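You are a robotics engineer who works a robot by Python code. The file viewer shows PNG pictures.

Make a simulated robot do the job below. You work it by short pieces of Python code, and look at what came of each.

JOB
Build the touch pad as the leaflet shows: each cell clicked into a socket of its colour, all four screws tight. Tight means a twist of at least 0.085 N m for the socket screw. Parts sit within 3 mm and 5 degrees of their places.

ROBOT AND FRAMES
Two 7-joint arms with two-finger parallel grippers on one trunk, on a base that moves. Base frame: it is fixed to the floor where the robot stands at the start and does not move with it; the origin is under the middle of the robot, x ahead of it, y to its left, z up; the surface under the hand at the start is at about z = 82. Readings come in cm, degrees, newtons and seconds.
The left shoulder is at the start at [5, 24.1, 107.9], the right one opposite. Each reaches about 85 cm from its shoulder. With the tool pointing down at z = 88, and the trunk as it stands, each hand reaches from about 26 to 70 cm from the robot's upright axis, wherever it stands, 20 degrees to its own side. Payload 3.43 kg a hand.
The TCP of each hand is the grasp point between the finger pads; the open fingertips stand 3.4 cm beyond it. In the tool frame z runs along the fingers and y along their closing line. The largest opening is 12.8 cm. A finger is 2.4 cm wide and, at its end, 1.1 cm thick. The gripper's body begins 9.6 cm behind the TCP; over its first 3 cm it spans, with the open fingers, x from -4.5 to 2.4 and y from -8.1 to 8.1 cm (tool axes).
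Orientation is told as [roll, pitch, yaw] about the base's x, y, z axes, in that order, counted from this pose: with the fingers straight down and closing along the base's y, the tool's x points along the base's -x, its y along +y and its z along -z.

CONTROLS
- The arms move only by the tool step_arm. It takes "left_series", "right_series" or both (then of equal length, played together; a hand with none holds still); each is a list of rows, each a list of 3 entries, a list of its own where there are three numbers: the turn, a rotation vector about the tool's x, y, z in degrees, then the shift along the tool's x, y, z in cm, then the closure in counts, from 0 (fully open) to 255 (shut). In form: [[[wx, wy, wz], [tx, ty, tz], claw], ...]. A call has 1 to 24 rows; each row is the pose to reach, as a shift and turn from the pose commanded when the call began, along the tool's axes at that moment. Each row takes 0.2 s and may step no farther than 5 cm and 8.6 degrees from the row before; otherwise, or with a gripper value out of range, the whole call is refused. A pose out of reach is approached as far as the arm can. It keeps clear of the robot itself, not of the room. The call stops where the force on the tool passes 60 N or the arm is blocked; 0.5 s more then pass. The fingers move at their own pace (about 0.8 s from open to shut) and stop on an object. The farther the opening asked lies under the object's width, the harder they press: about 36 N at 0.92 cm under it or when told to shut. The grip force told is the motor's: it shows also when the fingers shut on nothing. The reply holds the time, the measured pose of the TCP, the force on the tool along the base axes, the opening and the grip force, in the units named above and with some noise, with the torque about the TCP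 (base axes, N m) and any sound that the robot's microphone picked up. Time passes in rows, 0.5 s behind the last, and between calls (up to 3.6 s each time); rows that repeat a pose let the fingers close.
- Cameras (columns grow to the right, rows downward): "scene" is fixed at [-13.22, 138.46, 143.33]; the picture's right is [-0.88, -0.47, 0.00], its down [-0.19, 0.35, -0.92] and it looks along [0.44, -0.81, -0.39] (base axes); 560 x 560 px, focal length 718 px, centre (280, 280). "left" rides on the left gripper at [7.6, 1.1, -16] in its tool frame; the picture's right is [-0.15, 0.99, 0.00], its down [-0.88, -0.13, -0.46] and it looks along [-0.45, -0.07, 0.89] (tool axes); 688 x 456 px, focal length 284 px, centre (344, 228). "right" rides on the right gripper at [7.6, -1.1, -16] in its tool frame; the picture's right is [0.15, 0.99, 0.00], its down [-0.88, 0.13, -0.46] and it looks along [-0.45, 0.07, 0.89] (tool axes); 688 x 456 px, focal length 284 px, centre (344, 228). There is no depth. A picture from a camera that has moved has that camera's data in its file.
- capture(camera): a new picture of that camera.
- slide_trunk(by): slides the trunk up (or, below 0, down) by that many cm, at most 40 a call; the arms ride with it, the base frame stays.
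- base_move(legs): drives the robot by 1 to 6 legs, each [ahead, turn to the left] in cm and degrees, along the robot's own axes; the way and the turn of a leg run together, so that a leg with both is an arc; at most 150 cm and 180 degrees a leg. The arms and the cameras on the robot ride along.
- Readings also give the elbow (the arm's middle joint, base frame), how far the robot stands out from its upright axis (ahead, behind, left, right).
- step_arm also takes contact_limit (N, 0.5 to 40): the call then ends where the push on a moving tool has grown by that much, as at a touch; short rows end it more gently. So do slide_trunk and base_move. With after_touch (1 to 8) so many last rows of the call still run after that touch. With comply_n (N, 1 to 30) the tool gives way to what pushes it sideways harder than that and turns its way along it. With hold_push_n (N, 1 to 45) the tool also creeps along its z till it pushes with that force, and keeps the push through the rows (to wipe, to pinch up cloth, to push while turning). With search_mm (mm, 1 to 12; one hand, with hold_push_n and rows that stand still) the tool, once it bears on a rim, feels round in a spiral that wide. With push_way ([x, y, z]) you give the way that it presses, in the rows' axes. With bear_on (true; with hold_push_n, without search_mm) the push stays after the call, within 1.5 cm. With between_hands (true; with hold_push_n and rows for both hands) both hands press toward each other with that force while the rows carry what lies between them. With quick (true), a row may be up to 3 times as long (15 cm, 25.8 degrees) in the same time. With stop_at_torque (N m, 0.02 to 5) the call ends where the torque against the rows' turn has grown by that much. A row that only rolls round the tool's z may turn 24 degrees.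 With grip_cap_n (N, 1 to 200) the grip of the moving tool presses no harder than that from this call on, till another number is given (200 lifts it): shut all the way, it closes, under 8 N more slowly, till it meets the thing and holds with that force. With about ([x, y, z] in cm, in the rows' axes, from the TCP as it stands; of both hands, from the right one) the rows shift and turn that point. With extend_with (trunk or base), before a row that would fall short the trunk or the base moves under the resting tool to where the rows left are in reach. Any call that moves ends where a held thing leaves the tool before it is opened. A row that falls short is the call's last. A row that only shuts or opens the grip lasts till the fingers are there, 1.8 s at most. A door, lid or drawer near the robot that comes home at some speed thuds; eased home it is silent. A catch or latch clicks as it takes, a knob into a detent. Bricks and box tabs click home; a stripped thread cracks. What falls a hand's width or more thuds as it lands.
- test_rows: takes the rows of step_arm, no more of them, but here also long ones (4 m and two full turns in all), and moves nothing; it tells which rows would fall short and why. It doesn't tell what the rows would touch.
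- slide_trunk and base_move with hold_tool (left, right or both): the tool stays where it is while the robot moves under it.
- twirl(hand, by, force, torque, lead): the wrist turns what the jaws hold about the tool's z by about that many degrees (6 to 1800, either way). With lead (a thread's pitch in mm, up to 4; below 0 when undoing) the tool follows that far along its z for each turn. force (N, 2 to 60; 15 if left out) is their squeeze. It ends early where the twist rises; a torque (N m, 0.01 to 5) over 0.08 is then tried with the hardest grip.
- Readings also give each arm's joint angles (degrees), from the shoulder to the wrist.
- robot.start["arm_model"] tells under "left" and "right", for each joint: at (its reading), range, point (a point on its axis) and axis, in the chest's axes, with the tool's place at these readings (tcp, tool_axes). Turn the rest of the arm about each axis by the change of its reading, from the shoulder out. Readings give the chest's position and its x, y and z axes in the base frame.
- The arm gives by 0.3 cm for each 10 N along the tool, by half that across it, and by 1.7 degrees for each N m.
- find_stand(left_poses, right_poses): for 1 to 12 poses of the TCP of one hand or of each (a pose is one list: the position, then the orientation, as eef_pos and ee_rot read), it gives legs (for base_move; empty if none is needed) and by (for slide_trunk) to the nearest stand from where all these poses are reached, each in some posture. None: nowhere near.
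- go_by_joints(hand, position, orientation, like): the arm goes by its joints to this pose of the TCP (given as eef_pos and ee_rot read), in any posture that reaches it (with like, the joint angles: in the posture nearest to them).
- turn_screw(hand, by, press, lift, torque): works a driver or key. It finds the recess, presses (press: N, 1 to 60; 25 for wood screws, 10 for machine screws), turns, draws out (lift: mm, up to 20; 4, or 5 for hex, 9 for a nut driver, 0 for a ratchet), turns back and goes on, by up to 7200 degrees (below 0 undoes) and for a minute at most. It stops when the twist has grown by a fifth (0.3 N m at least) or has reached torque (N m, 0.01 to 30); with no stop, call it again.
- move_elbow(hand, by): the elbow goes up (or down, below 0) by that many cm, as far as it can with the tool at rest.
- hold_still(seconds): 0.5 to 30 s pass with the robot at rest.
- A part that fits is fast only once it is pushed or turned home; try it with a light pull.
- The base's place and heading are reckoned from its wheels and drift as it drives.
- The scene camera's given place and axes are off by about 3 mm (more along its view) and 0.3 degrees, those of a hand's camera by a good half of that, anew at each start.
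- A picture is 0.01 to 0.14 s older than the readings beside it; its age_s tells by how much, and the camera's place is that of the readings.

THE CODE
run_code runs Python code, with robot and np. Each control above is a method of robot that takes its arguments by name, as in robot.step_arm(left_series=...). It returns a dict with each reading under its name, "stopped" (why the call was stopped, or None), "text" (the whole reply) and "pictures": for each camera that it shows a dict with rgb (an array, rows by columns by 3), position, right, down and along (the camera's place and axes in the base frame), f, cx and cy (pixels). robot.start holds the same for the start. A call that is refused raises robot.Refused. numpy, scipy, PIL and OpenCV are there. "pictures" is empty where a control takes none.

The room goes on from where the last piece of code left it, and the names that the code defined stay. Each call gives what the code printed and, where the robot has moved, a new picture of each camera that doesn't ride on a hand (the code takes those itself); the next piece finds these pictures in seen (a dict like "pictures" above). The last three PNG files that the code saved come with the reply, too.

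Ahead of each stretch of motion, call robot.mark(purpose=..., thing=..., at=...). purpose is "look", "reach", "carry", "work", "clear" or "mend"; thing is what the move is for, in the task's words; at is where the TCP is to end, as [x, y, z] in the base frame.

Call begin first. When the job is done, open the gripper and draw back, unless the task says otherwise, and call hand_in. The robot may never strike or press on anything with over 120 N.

Request:
begin()

```text
The code runs in /workdir/runs/start0.
clock: 0.0
left_eef_pos: [32.05, 49.54, 107.62]
left_ee_rot: [0.0, -0.1, 0.2]
left_force: [-0.3, -0.4, -0.2]
left_ft_torque: [-0.04, -0.01, 0.0]
left_finger_gap: 12.8
left_grip_force: 0.0
left_joint angles: [13.8, 116.0, 6.3, 95.7, 118.4, -106.8, 8.3]
left_elbow: [3.43, 52.04, 121.5]
right_eef_pos: [37.11, 2.26, 113.58]
right_ee_rot: [0.0, 0.1, -0.1]
right_force: [-0.7, 0.1, 0.2]
right_ft_torque: [0.01, -0.01, 0.01]
right_finger_gap: 12.78
right_grip_force: 0.0
right_joint angles: [119.5, 3.4, -71.3, 74.7, 115.7, -115.2, 82.1]
right_elbow: [31.63, -23.97, 123.71]
trunk travel left (down, up): [-25.0, 15.1]
robot x, y, heading: [-0.2, -0.04, -0.1]
stands out: [41.7, 28.0, 58.2, 30.7]
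chest position: [0.07, 0.14, 107.84]
chest axes: [[1.0, 0.0, 0.0], [0.0, 1.0, 0.0], [0.0, 0.0, 1.0]]
at 0 s; pictures: scene
```

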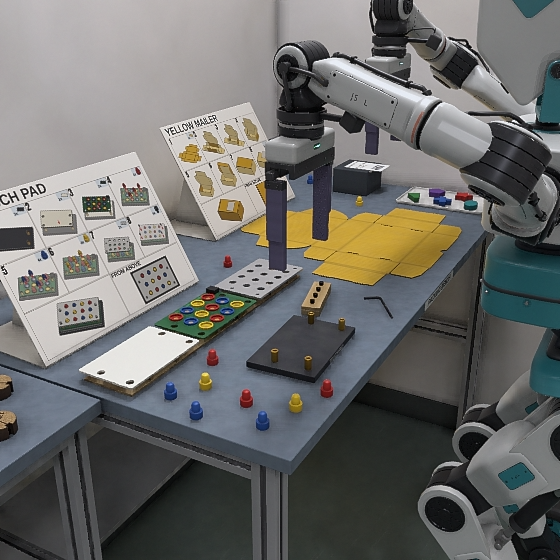

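```python
from PIL import Image
import cv2
print(robot.start.keys())
print(robot.start['arm_model'])
P={}
for c in ['scene','left','right']:
    r=robot.capture(camera=c)
    p=r['pictures'][c]
    P[c]=p
    print(c,{k:v for k,v in p.items() if k!='rgb'})
    im=Image.fromarray(p['rgb'])
    if c=='scene': im=im.resize((1400,1400),Image.LANCZOS)
    else: im=im.resize((1376,912),Image.LANCZOS)
    im.save(f'{c}0.png')
print(r['text'])
```

```text
dict_keys(['stopped', 'text', 'clock', 'left_eef_pos', 'left_ee_rot', 'left_force', 'left_ft_torque', 'left_finger_gap', 'left_grip_force', 'left_joint angles', 'left_elbow', 'right_eef_pos', 'right_ee_rot', 'right_force', 'right_ft_torque', 'right_finger_gap', 'right_grip_force', 'right_joint angles', 'right_elbow', 'trunk travel left (down, up)', 'robot x, y, heading', 'stands out', 'chest position', 'chest axes', 'pictures', 'arm_model'])
{'left': {'at': [13.83, 115.98, 6.29, 95.69, 118.41, -106.77, 8.28], 'range': [[-66.0, 170.0], [-23.0, 147.0], [-147.0, 147.0], [2.0, 144.0], [-164.0, 164.0], [-115.0, 115.0], [-172.0, 172.0]], 'point': [[5.0, 17.68, 0.0], [5.0, 24.12, 0.0], [4.03, 32.48, 3.96], [3.64, 51.89, 13.85], [12.71, 52.35, 17.54], [32.04, 49.56, 23.45], [32.04, 49.57, 17.95]], 'axis': [[0.0, -1.0, 0.0], [0.971, 0.0, 0.2391], [0.1047, -0.899, -0.4253], [0.32, 0.4354, -0.8414], [-0.9474, 0.1368, -0.2895], [-0.1427, -0.9898, -0.0009], [-0.0011, -0.0007, 1.0]], 'slides': [False, False, False, False, False, False, False], 'tcp': [32.06, 49.58, -0.15], 'tool_axes': [[-1.0, -0.0013, -0.0011], [-0.0013, 1.0, 0.0007], [0.0011, 0.0007, -1.0]]}, 'right': {'at': [119.48, 3.38, -71.33, 74.66, 115.71, -115.17, 82.07], 'range': [[-66.0, 170.0], [-23.0, 147.0], [-147.0, 147.0], [2.0, 144.0], [-164.0, 164.0], [-115.0, 115.0], [-172.0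, 172.0]], 'point': [[5.0, -17.67, 0.0], [5.0, -24.11, 0.0], [13.08, -24.66, 4.57], [31.72, -24.05, 15.84], [34.65, -16.06, 20.71], [37.2, 2.23, 29.38], [37.2, 2.23, 23.88]], 'axis': [[0.0, -1.0, 0.0], [0.492, 0.0, -0.8706], [0.8691, -0.059, 0.4912], [-0.4826, -0.3196, 0.8155], [0.1248, 0.8965, 0.4252], [0.9904, -0.1379, 0.0], [0.0, 0.0, -1.0]], 'slides': [False, False, False, False, False, False, False], 'tcp': [37.2, 2.23, 5.78], 'tool_axes': [[-1.0, 0.0, 0.0], [0.0, 1.0, 0.0], [0.0, 0.0, -1.0]]}}
scene {'position': array([-13.22, 138.46, 143.33]), 'right': array([-0.8801, -0.4748,  0.    ]), 'down': array([-0.1868,  0.3462, -0.9194]), 'along': array([ 0.4365, -0.8092, -0.3934]), 'f': 718.1, 'cx': 280.0, 'cy': 280.0, 'age_s': 0.075}
left {'position': array([ 24.46,  50.7 , 123.9 ]), 'right': array([1.454e-01, 9.894e-01, 2.000e-04]), 'down': array([ 0.8801, -0.1295,  0.4569]), 'along': array([ 0.4519, -0.0663, -0.8896]), 'f': 283.9, 'cx': 344.0, 'cy': 228.0, 'age_s': 0.021}
right {'position': array([ 29.61,   1.01, 129.68]), 'right': array([-1.464e-01,  9.892e-01,  4.000e-04]), 'down': array([0.8807, 0.1303, 0.4553]), 'along': array([ 0.4503,  0.067 , -0.8903]), 'f': 283.9, 'cx': 344.0, 'cy': 228.0, 'age_s': 0.035}
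taken
at 0 s; pictures: scene0.png, left0.png, right0.png
```

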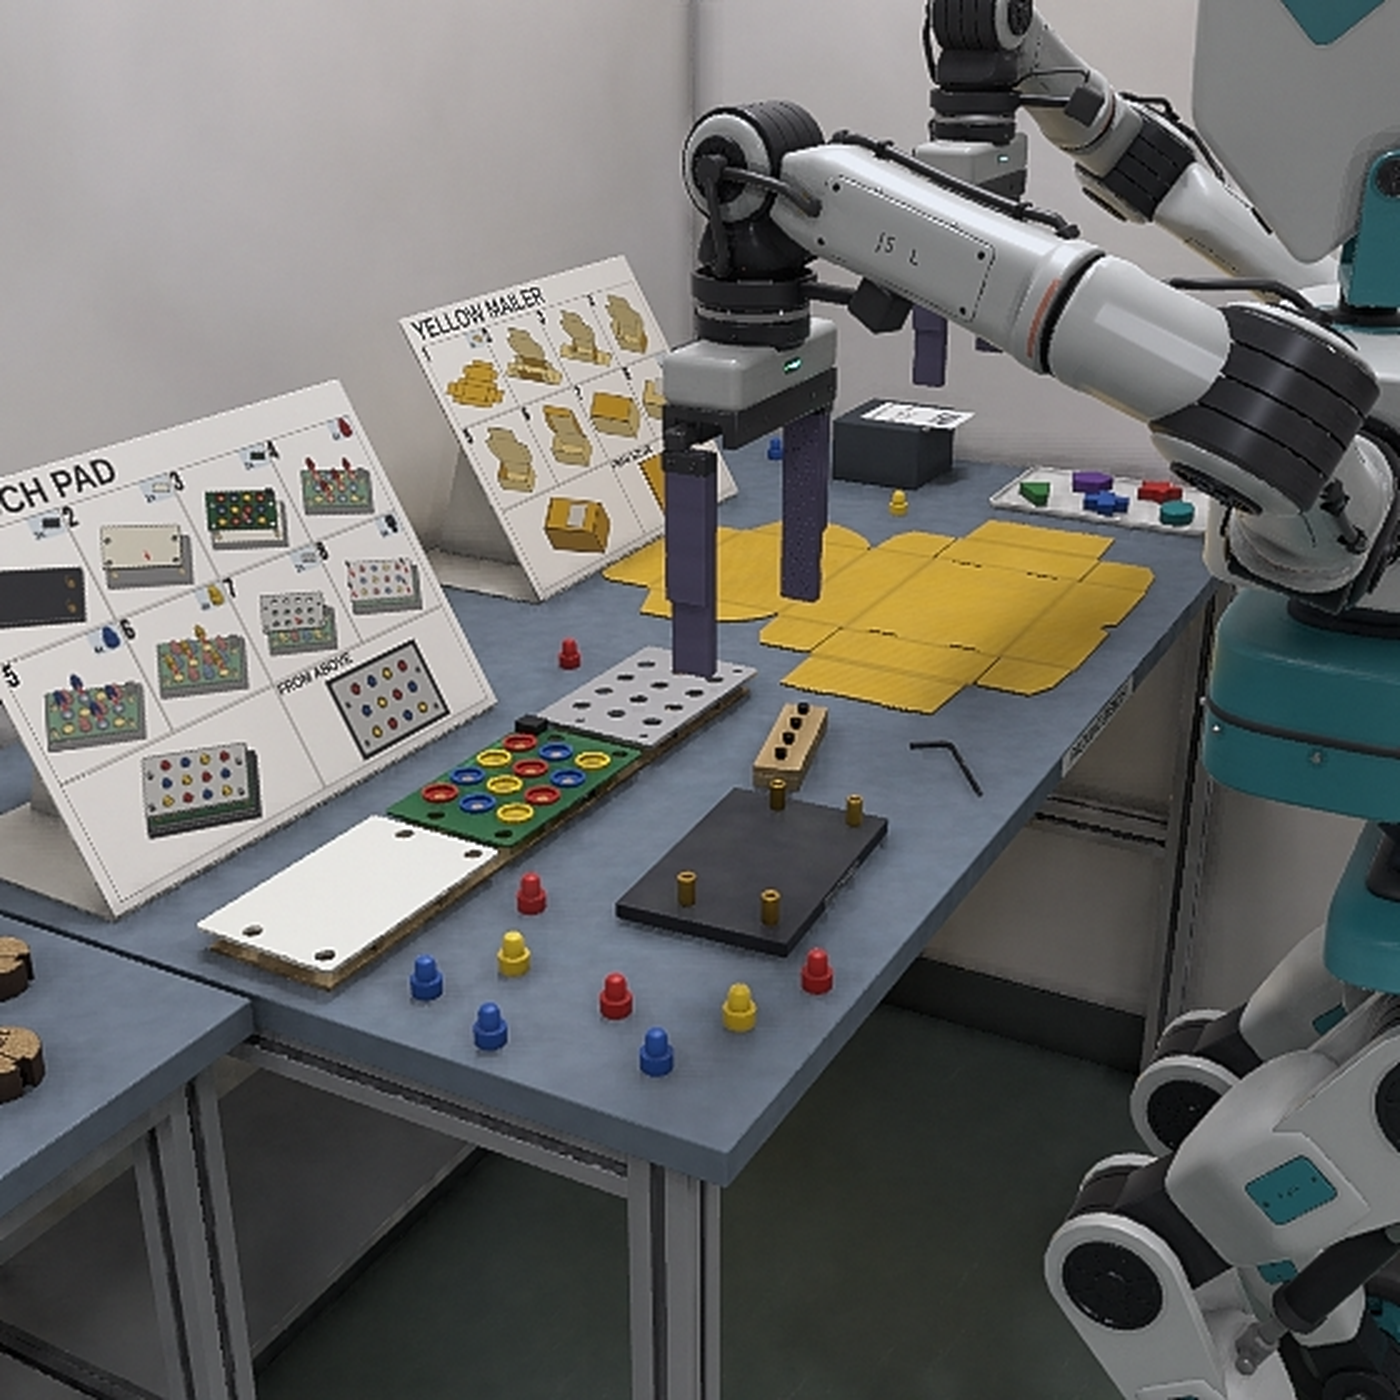

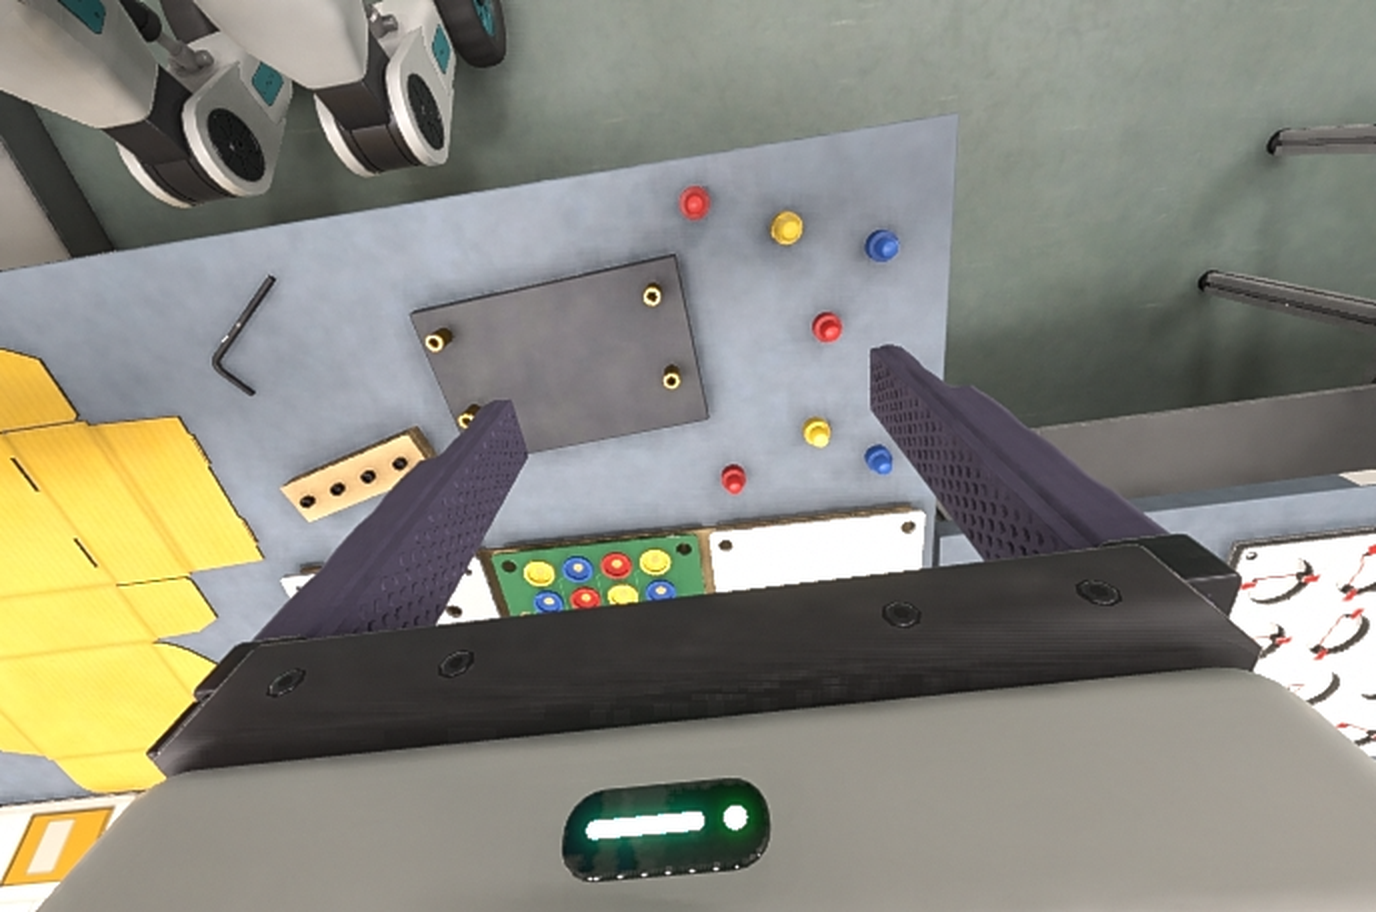

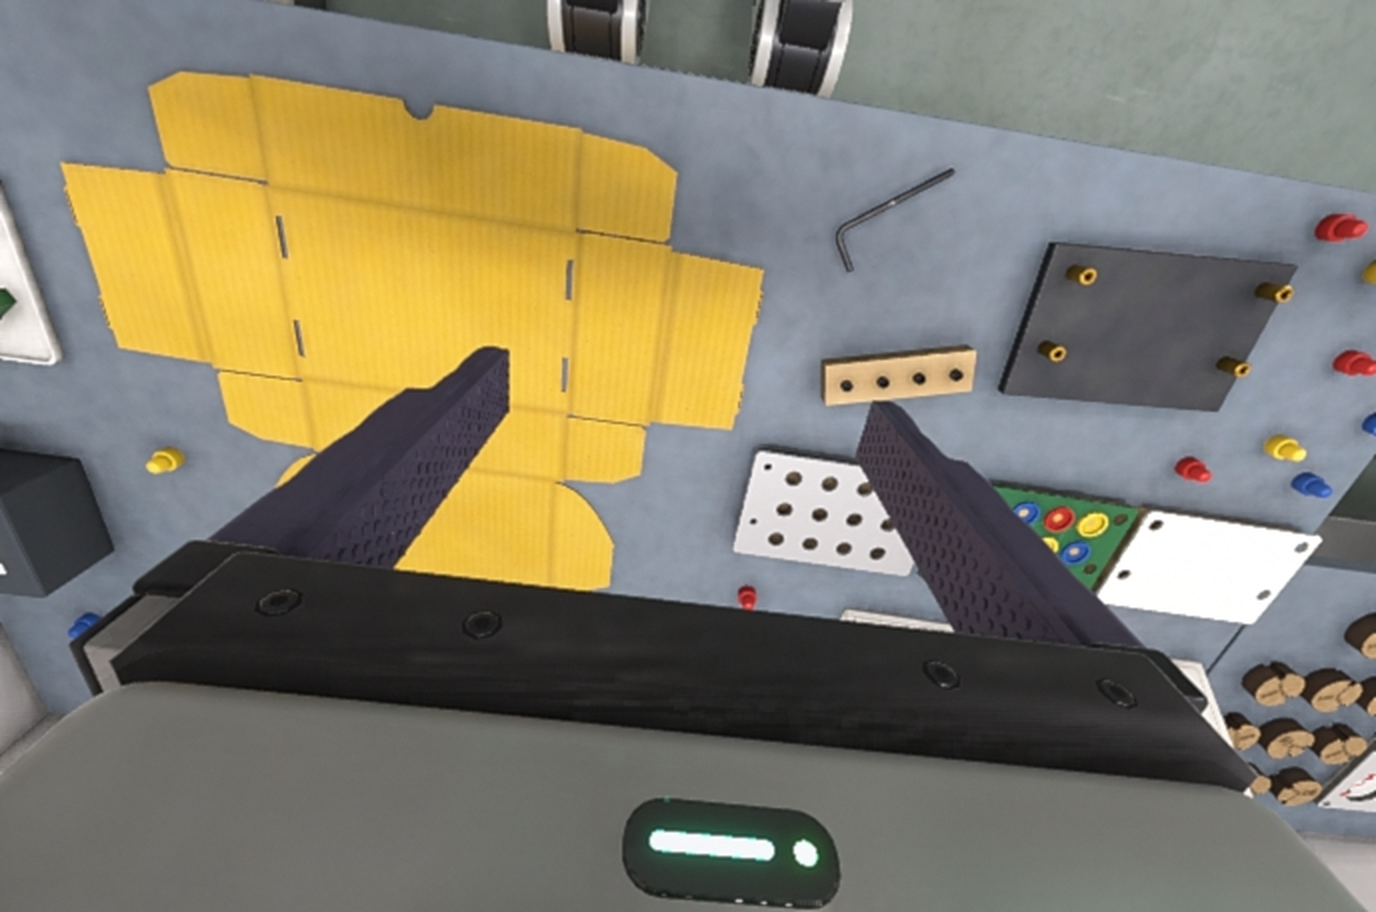

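```python
def avg(c,n=8):
    ims=[]
    for i in range(n):
        p=robot.capture(camera=c)['pictures'][c]
        ims.append(p['rgb'].astype(np.float32))
    q=dict(p); q['rgb']=np.mean(ims,0)
    return q
def crop(p,x0,y0,x1,y1,s,name):
    im=np.clip(p['rgb'],0,255).astype(np.uint8)[y0:y1,x0:x1]
    Image.fromarray(im).resize(((x1-x0)*s,(y1-y0)*s),Image.LANCZOS).save(name)
S0=avg('scene',12); L0=avg('left',6); R0=avg('right',6)
crop(S0,0,145,205,375,7,'leaf.png')
crop(S0,70,240,410,440,4,'parts.png')
print(robot.capture(camera='scene')['text'])
```

```text
taken
at 0 s; pictures: leaf.png, parts.png
```

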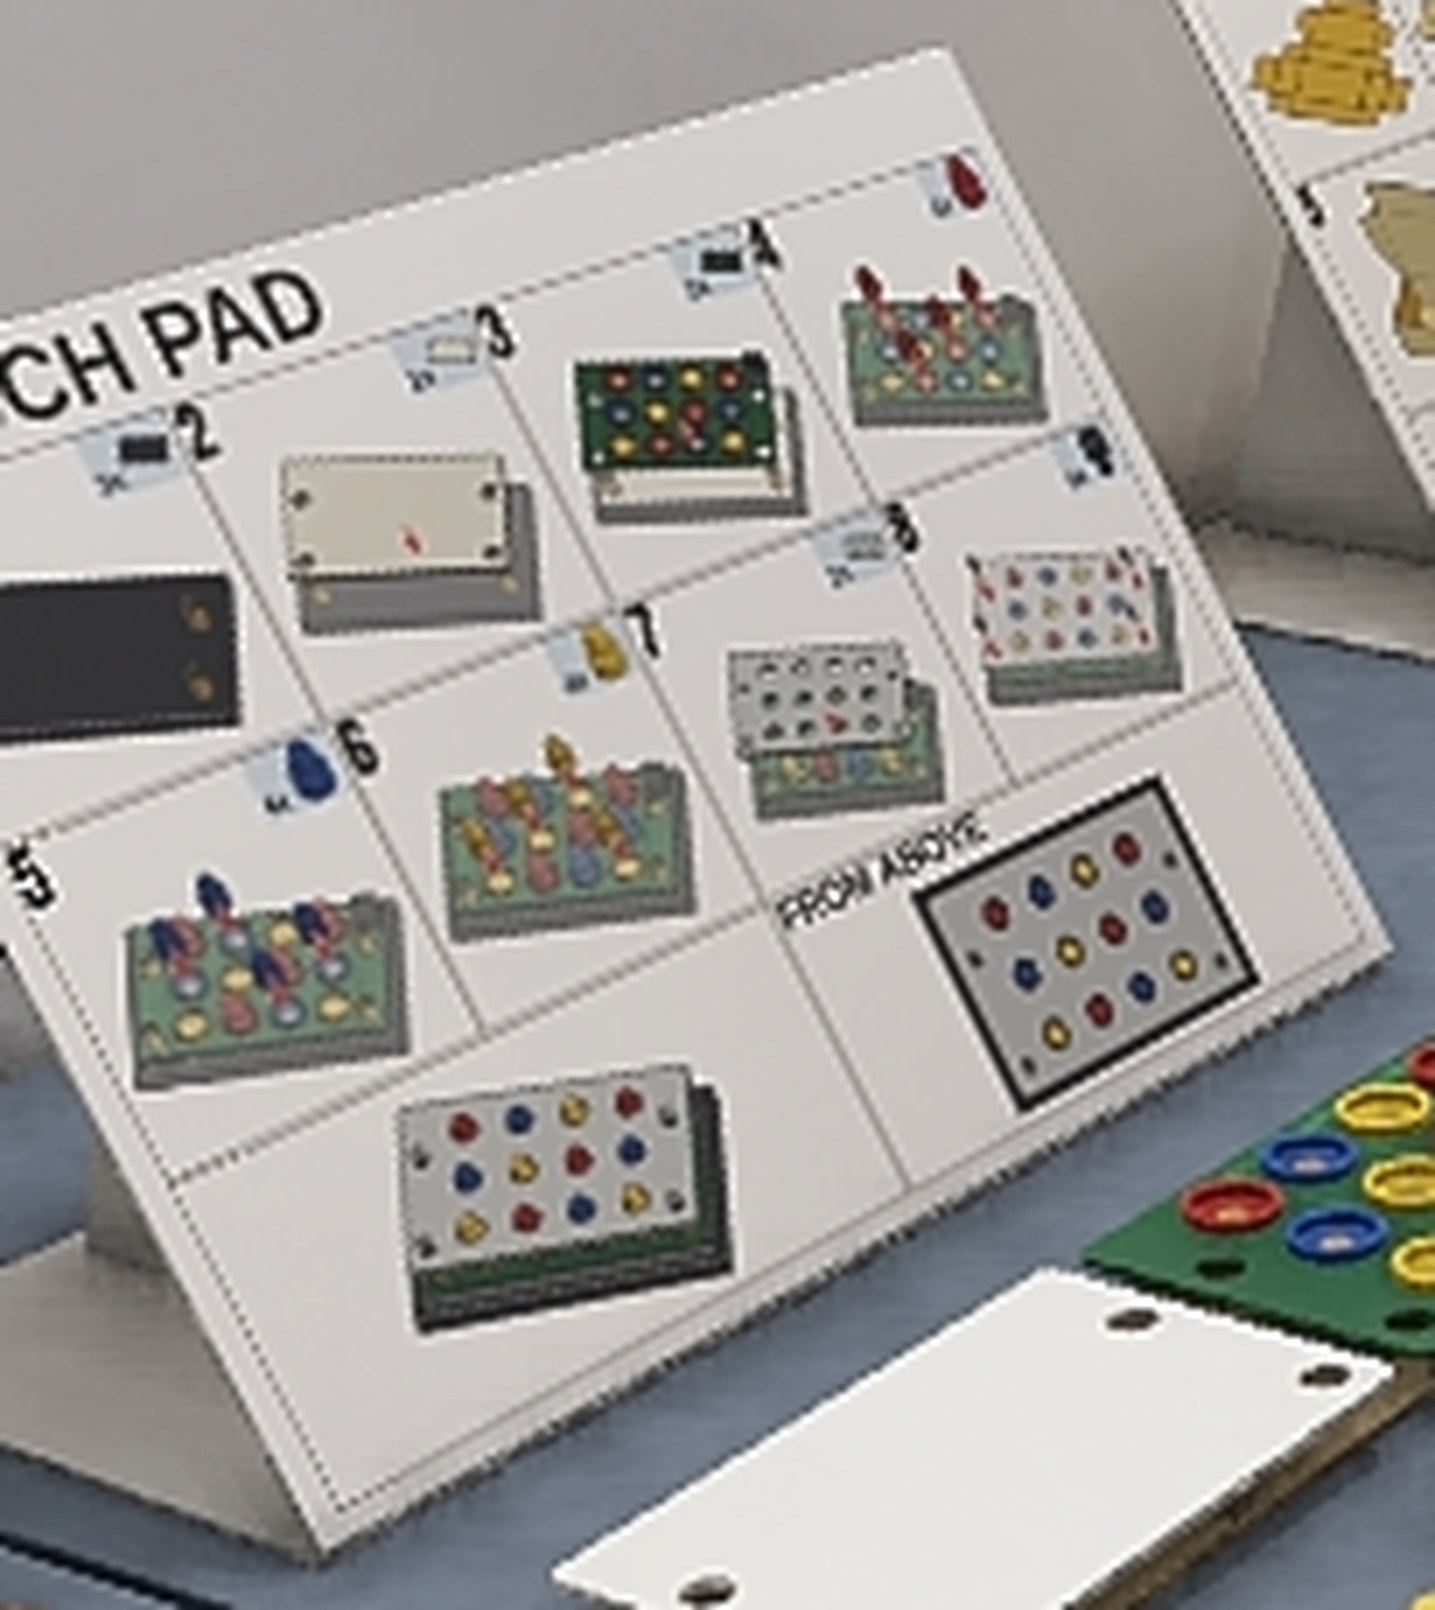

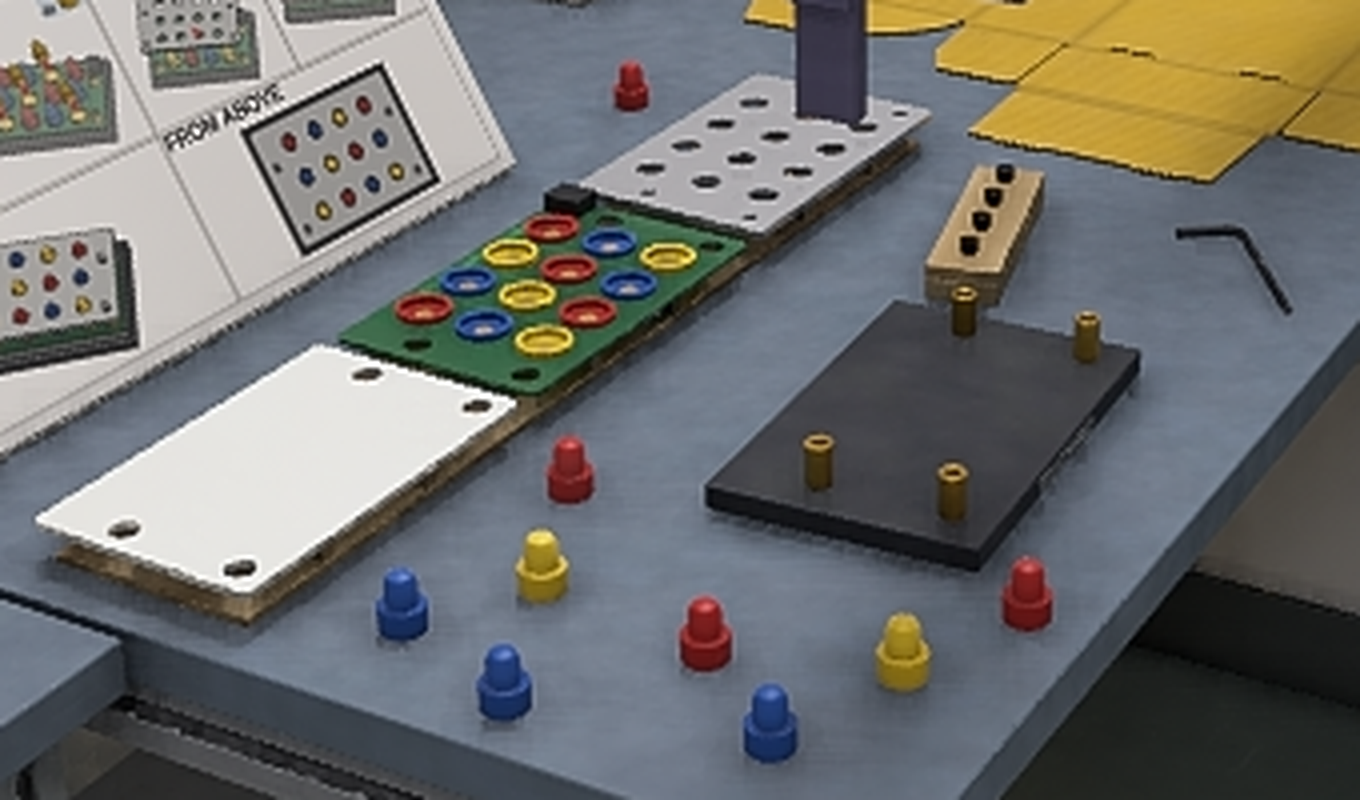

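```python
def proj(p,X):
    X=np.asarray(X,float); d=X-p['position']
    z=d@p['along']
    return np.stack([p['cx']+p['f']*(d@p['right'])/z, p['cy']+p['f']*(d@p['down'])/z],-1)
def ray(p,u,v):
    d=p['along']+(u-p['cx'])/p['f']*p['right']+(v-p['cy'])/p['f']*p['down']
    return d/np.linalg.norm(d)
def hit(p,u,v,z):
    d=ray(p,u,v); return p['position']+d*(z-p['position'][2])/d[2]
def tri(obs):
    A=np.zeros((3,3));b=np.zeros(3)
    for p,u,v in obs:
        d=ray(p,u,v);M=np.eye(3)-np.outer(d,d);A+=M;b+=M@p['position']
    X=np.linalg.solve(A,b)
    return X,[np.round(proj(p,X)-[u,v],1) for p,u,v in obs]
def ortho(p,z,x0,x1,y0,y1,s,name=None,grid=5,off=0.5):
    # up = +x, left = +y
    H=int((x1-x0)*s);W=int((y1-y0)*s)
    xs=x1-(np.arange(H)+.5)/s; ys=y1-(np.arange(W)+.5)/s
    Y,X=np.meshgrid(ys,xs)
    uv=proj(p,np.stack([X,Y,np.full_like(X,z)],-1)).astype(np.float32)-off
    im=cv2.remap(p['rgb'].astype(np.float32),uv[...,0],uv[...,1],cv2.INTER_CUBIC)
    im=np.clip(im,0,255).astype(np.uint8).copy()
    raw=im.copy()
    if grid:
        for x in np.arange(np.ceil(x0/grid)*grid,x1,grid):
            r=int((x1-x)*s); cv2.line(im,(0,r),(12,r),(255,0,255),1); cv2.putText(im,f'{x:g}',(14,r+4),0,.45,(255,0,255),1)
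            for y in np.arange(np.ceil(y0/grid)*grid,y1,grid):
                c=int((y1-y)*s); cv2.drawMarker(im,(c,r),(255,0,255),cv2.MARKER_CROSS,5,1)
        for y in np.arange(np.ceil(y0/grid)*grid,y1,grid):
            c=int((y1-y)*s); cv2.line(im,(c,0),(c,12),(255,0,255),1); cv2.putText(im,f'{y:g}',(c-10,26),0,.45,(255,0,255),1)
    if name: Image.fromarray(im).save(name)
    return im
# leaflet rectification
src=np.float32([[950/7,145+45/7],[1392/7,145+945/7],[325/7,145+1555/7],[0,145+325/7]])
print(hit(S0,1392/7,145+945/7,82),hit(S0,325/7,145+1555/7,82))
A=hit(S0,325/7,145+1555/7,82.3);B=hit(S0,1392/7,145+945/7,82.3)
e=(B-A)/np.linalg.norm(B-A)
d=ray(S0,950/7,145+45/7); t=((B-S0['position'])@e)/(d@e); C=S0['position']+t*d
print(A,B,C)
W=np.linalg.norm(B-A);Hh=np.linalg.norm(C-B);u=(C-B)/Hh
s=36
aa,bb=np.meshgrid(np.arange(int(W*s))/s,Hh-np.arange(int(Hh*s))/s)
uv=(proj(S0,A+aa[...,None]*e+bb[...,None]*u)-.5).astype(np.float32)
Image.fromarray(np.clip(cv2.remap(S0['rgb'],uv[...,0],uv[...,1],cv2.INTER_CUBIC),0,255).astype(np.uint8)).save('leafr.png')
ortho(R0,82,15,90,-70,80,10,'oR.png',10)
ortho(S0,82,15,90,-70,80,10,'oS.png',10);
```

```text
[70.33289682 20.67191315 82.        ] [71.80836024 64.03960292 82.        ]
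[71.39243805 64.40363552 82.3       ] [69.92419196 21.24808184 82.3       ] [ 84.92654577  20.73766904 108.61245776]
at 0 s; pictures: leafr.png, oR.png, oS.png
```

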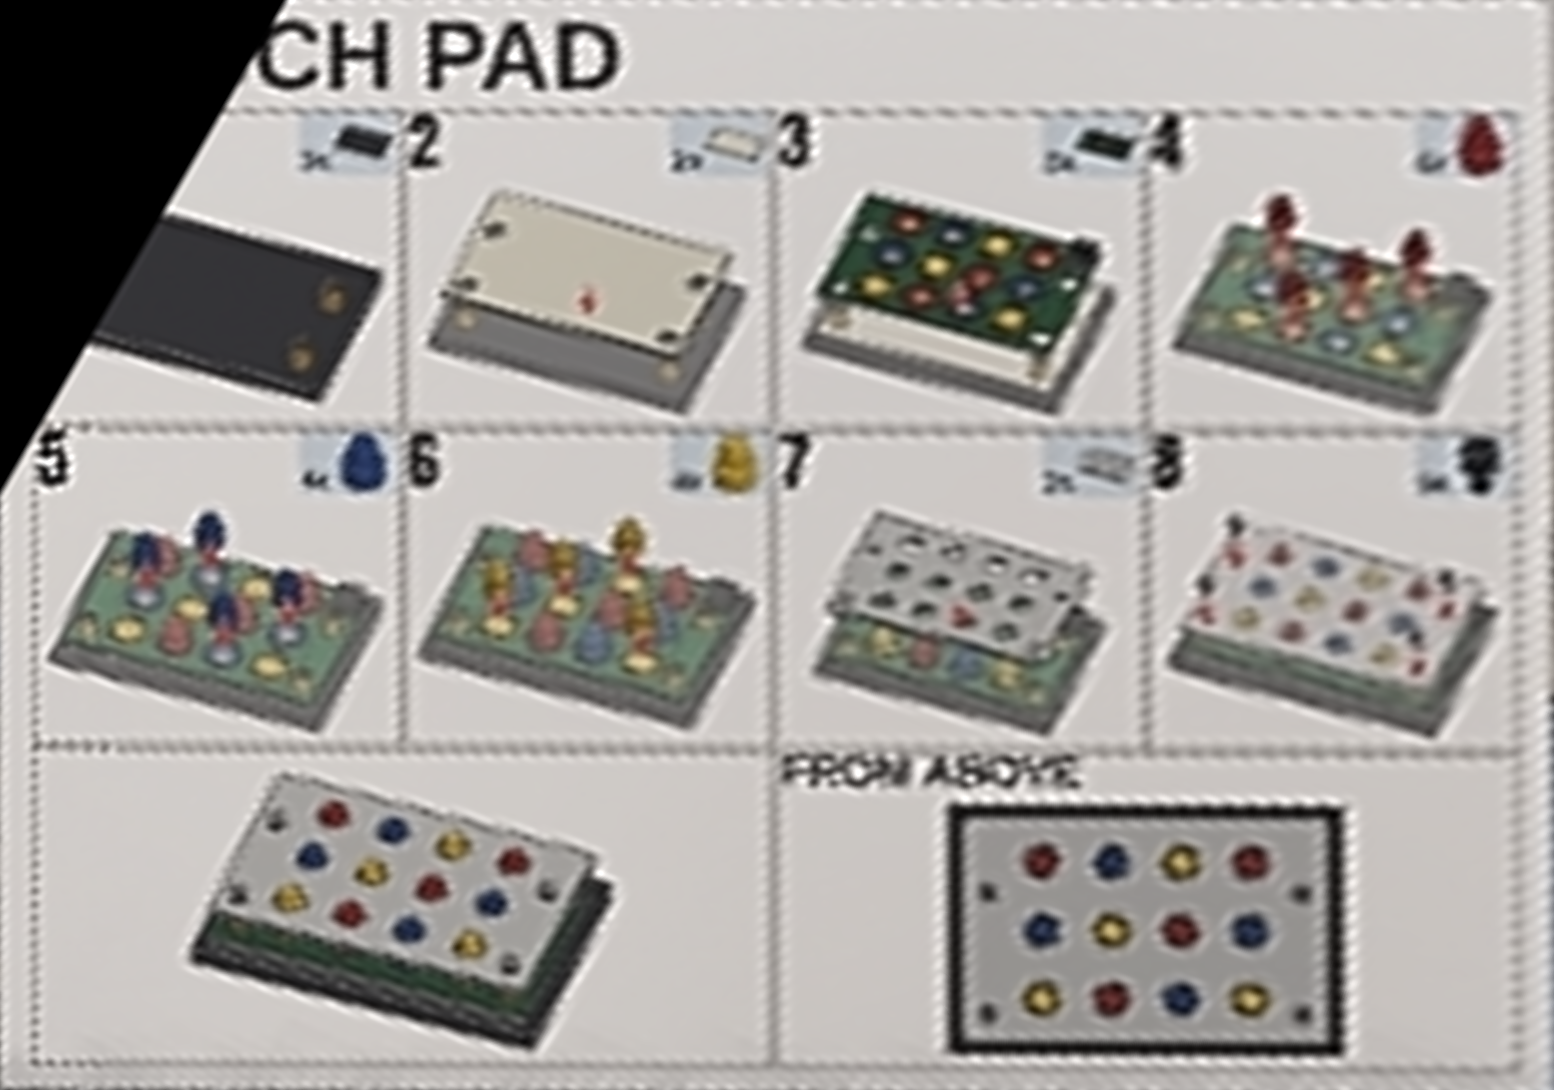

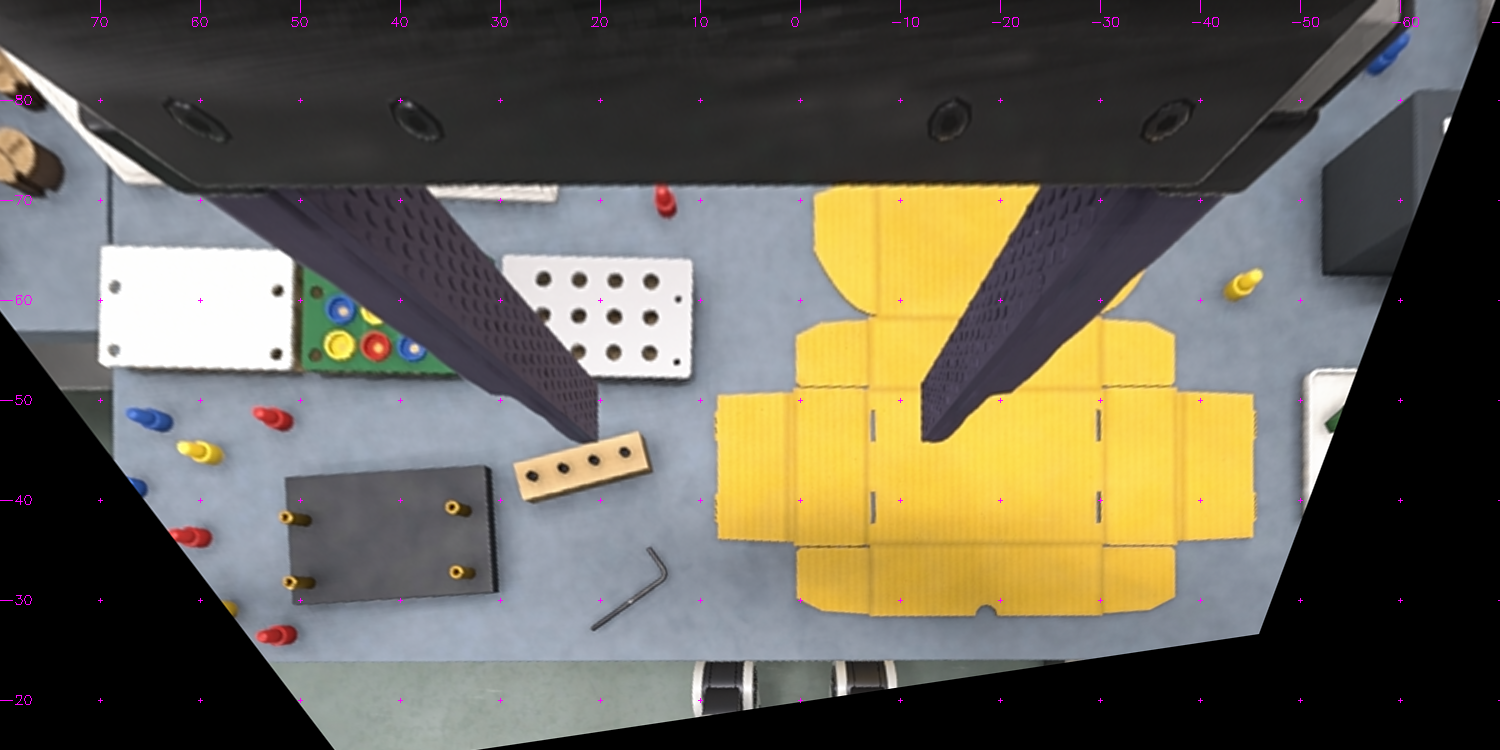

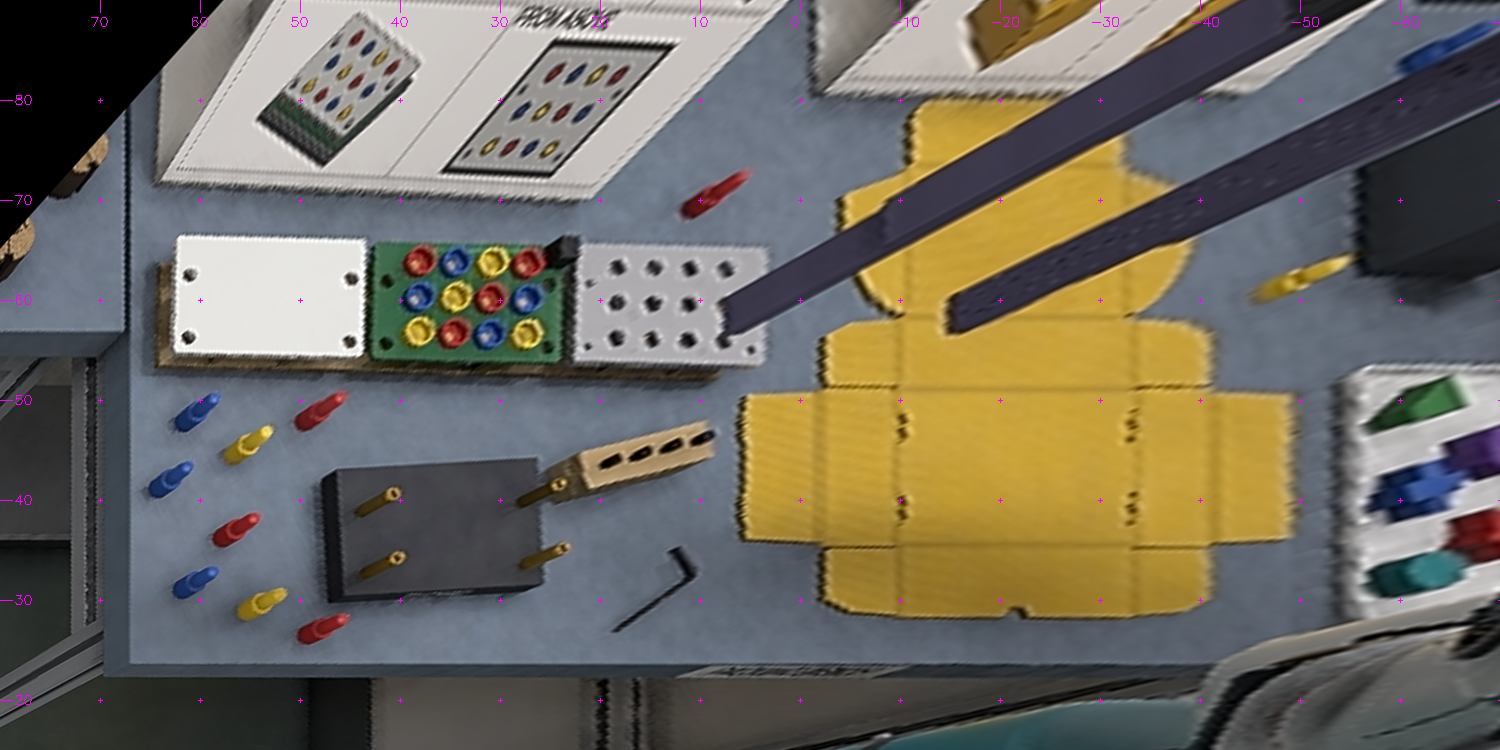

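```python
crop(S0,220,140,500,290,5,'far.png')
crop(L0,90,80,490,330,4,'L0c.png')
crop(R0,350,70,688,330,4,'R0c.png')
for name,l,r_ in [('sheet',[[57.5,56,88,0,0,-90],[36,39,88,0,0,-90],[57.5,18,88,0,0,-90],[69,12,88,0,0,0]],None),
                ('sheet+',[[57.5,56,88,0,0,90],[36,39,88,0,0,90],[57.5,18,88,0,0,90]],None),
                ('faryel',None,[[60.5,-44.5,88,0,0,0]]),('farblue',None,[[84,-58,88,0,0,0]]),('farblue45',None,[[82,-57,88,0,-45,-20]])]:
    try:
        kw={}
        if l: kw['left_poses']=l
        if r_: kw['right_poses']=r_
        o=robot.find_stand(**kw); print(name,o['text'] if isinstance(o,dict) and 'text' in o else o)
    except Exception as e: print(name,'ERR',e)
```

```text
sheet legs: [[7.5, 0.0], [0.0, -15.0]]
by: 10.0
sheet+ legs: [[0.0, 63.4], [16.77, 0.0], [0.0, -63.4]]
by: 0.0
faryel legs: [[0.0, -63.4], [16.77, 0.0], [0.0, 63.4]]
by: 0.0
farblue legs: None
by: None
farblue45 legs: [[0.0, -71.6], [23.72, 0.0], [0.0, 86.6]]
by: 10.0
at 0 s; pictures: scene, far.png, L0c.png, R0c.png
```

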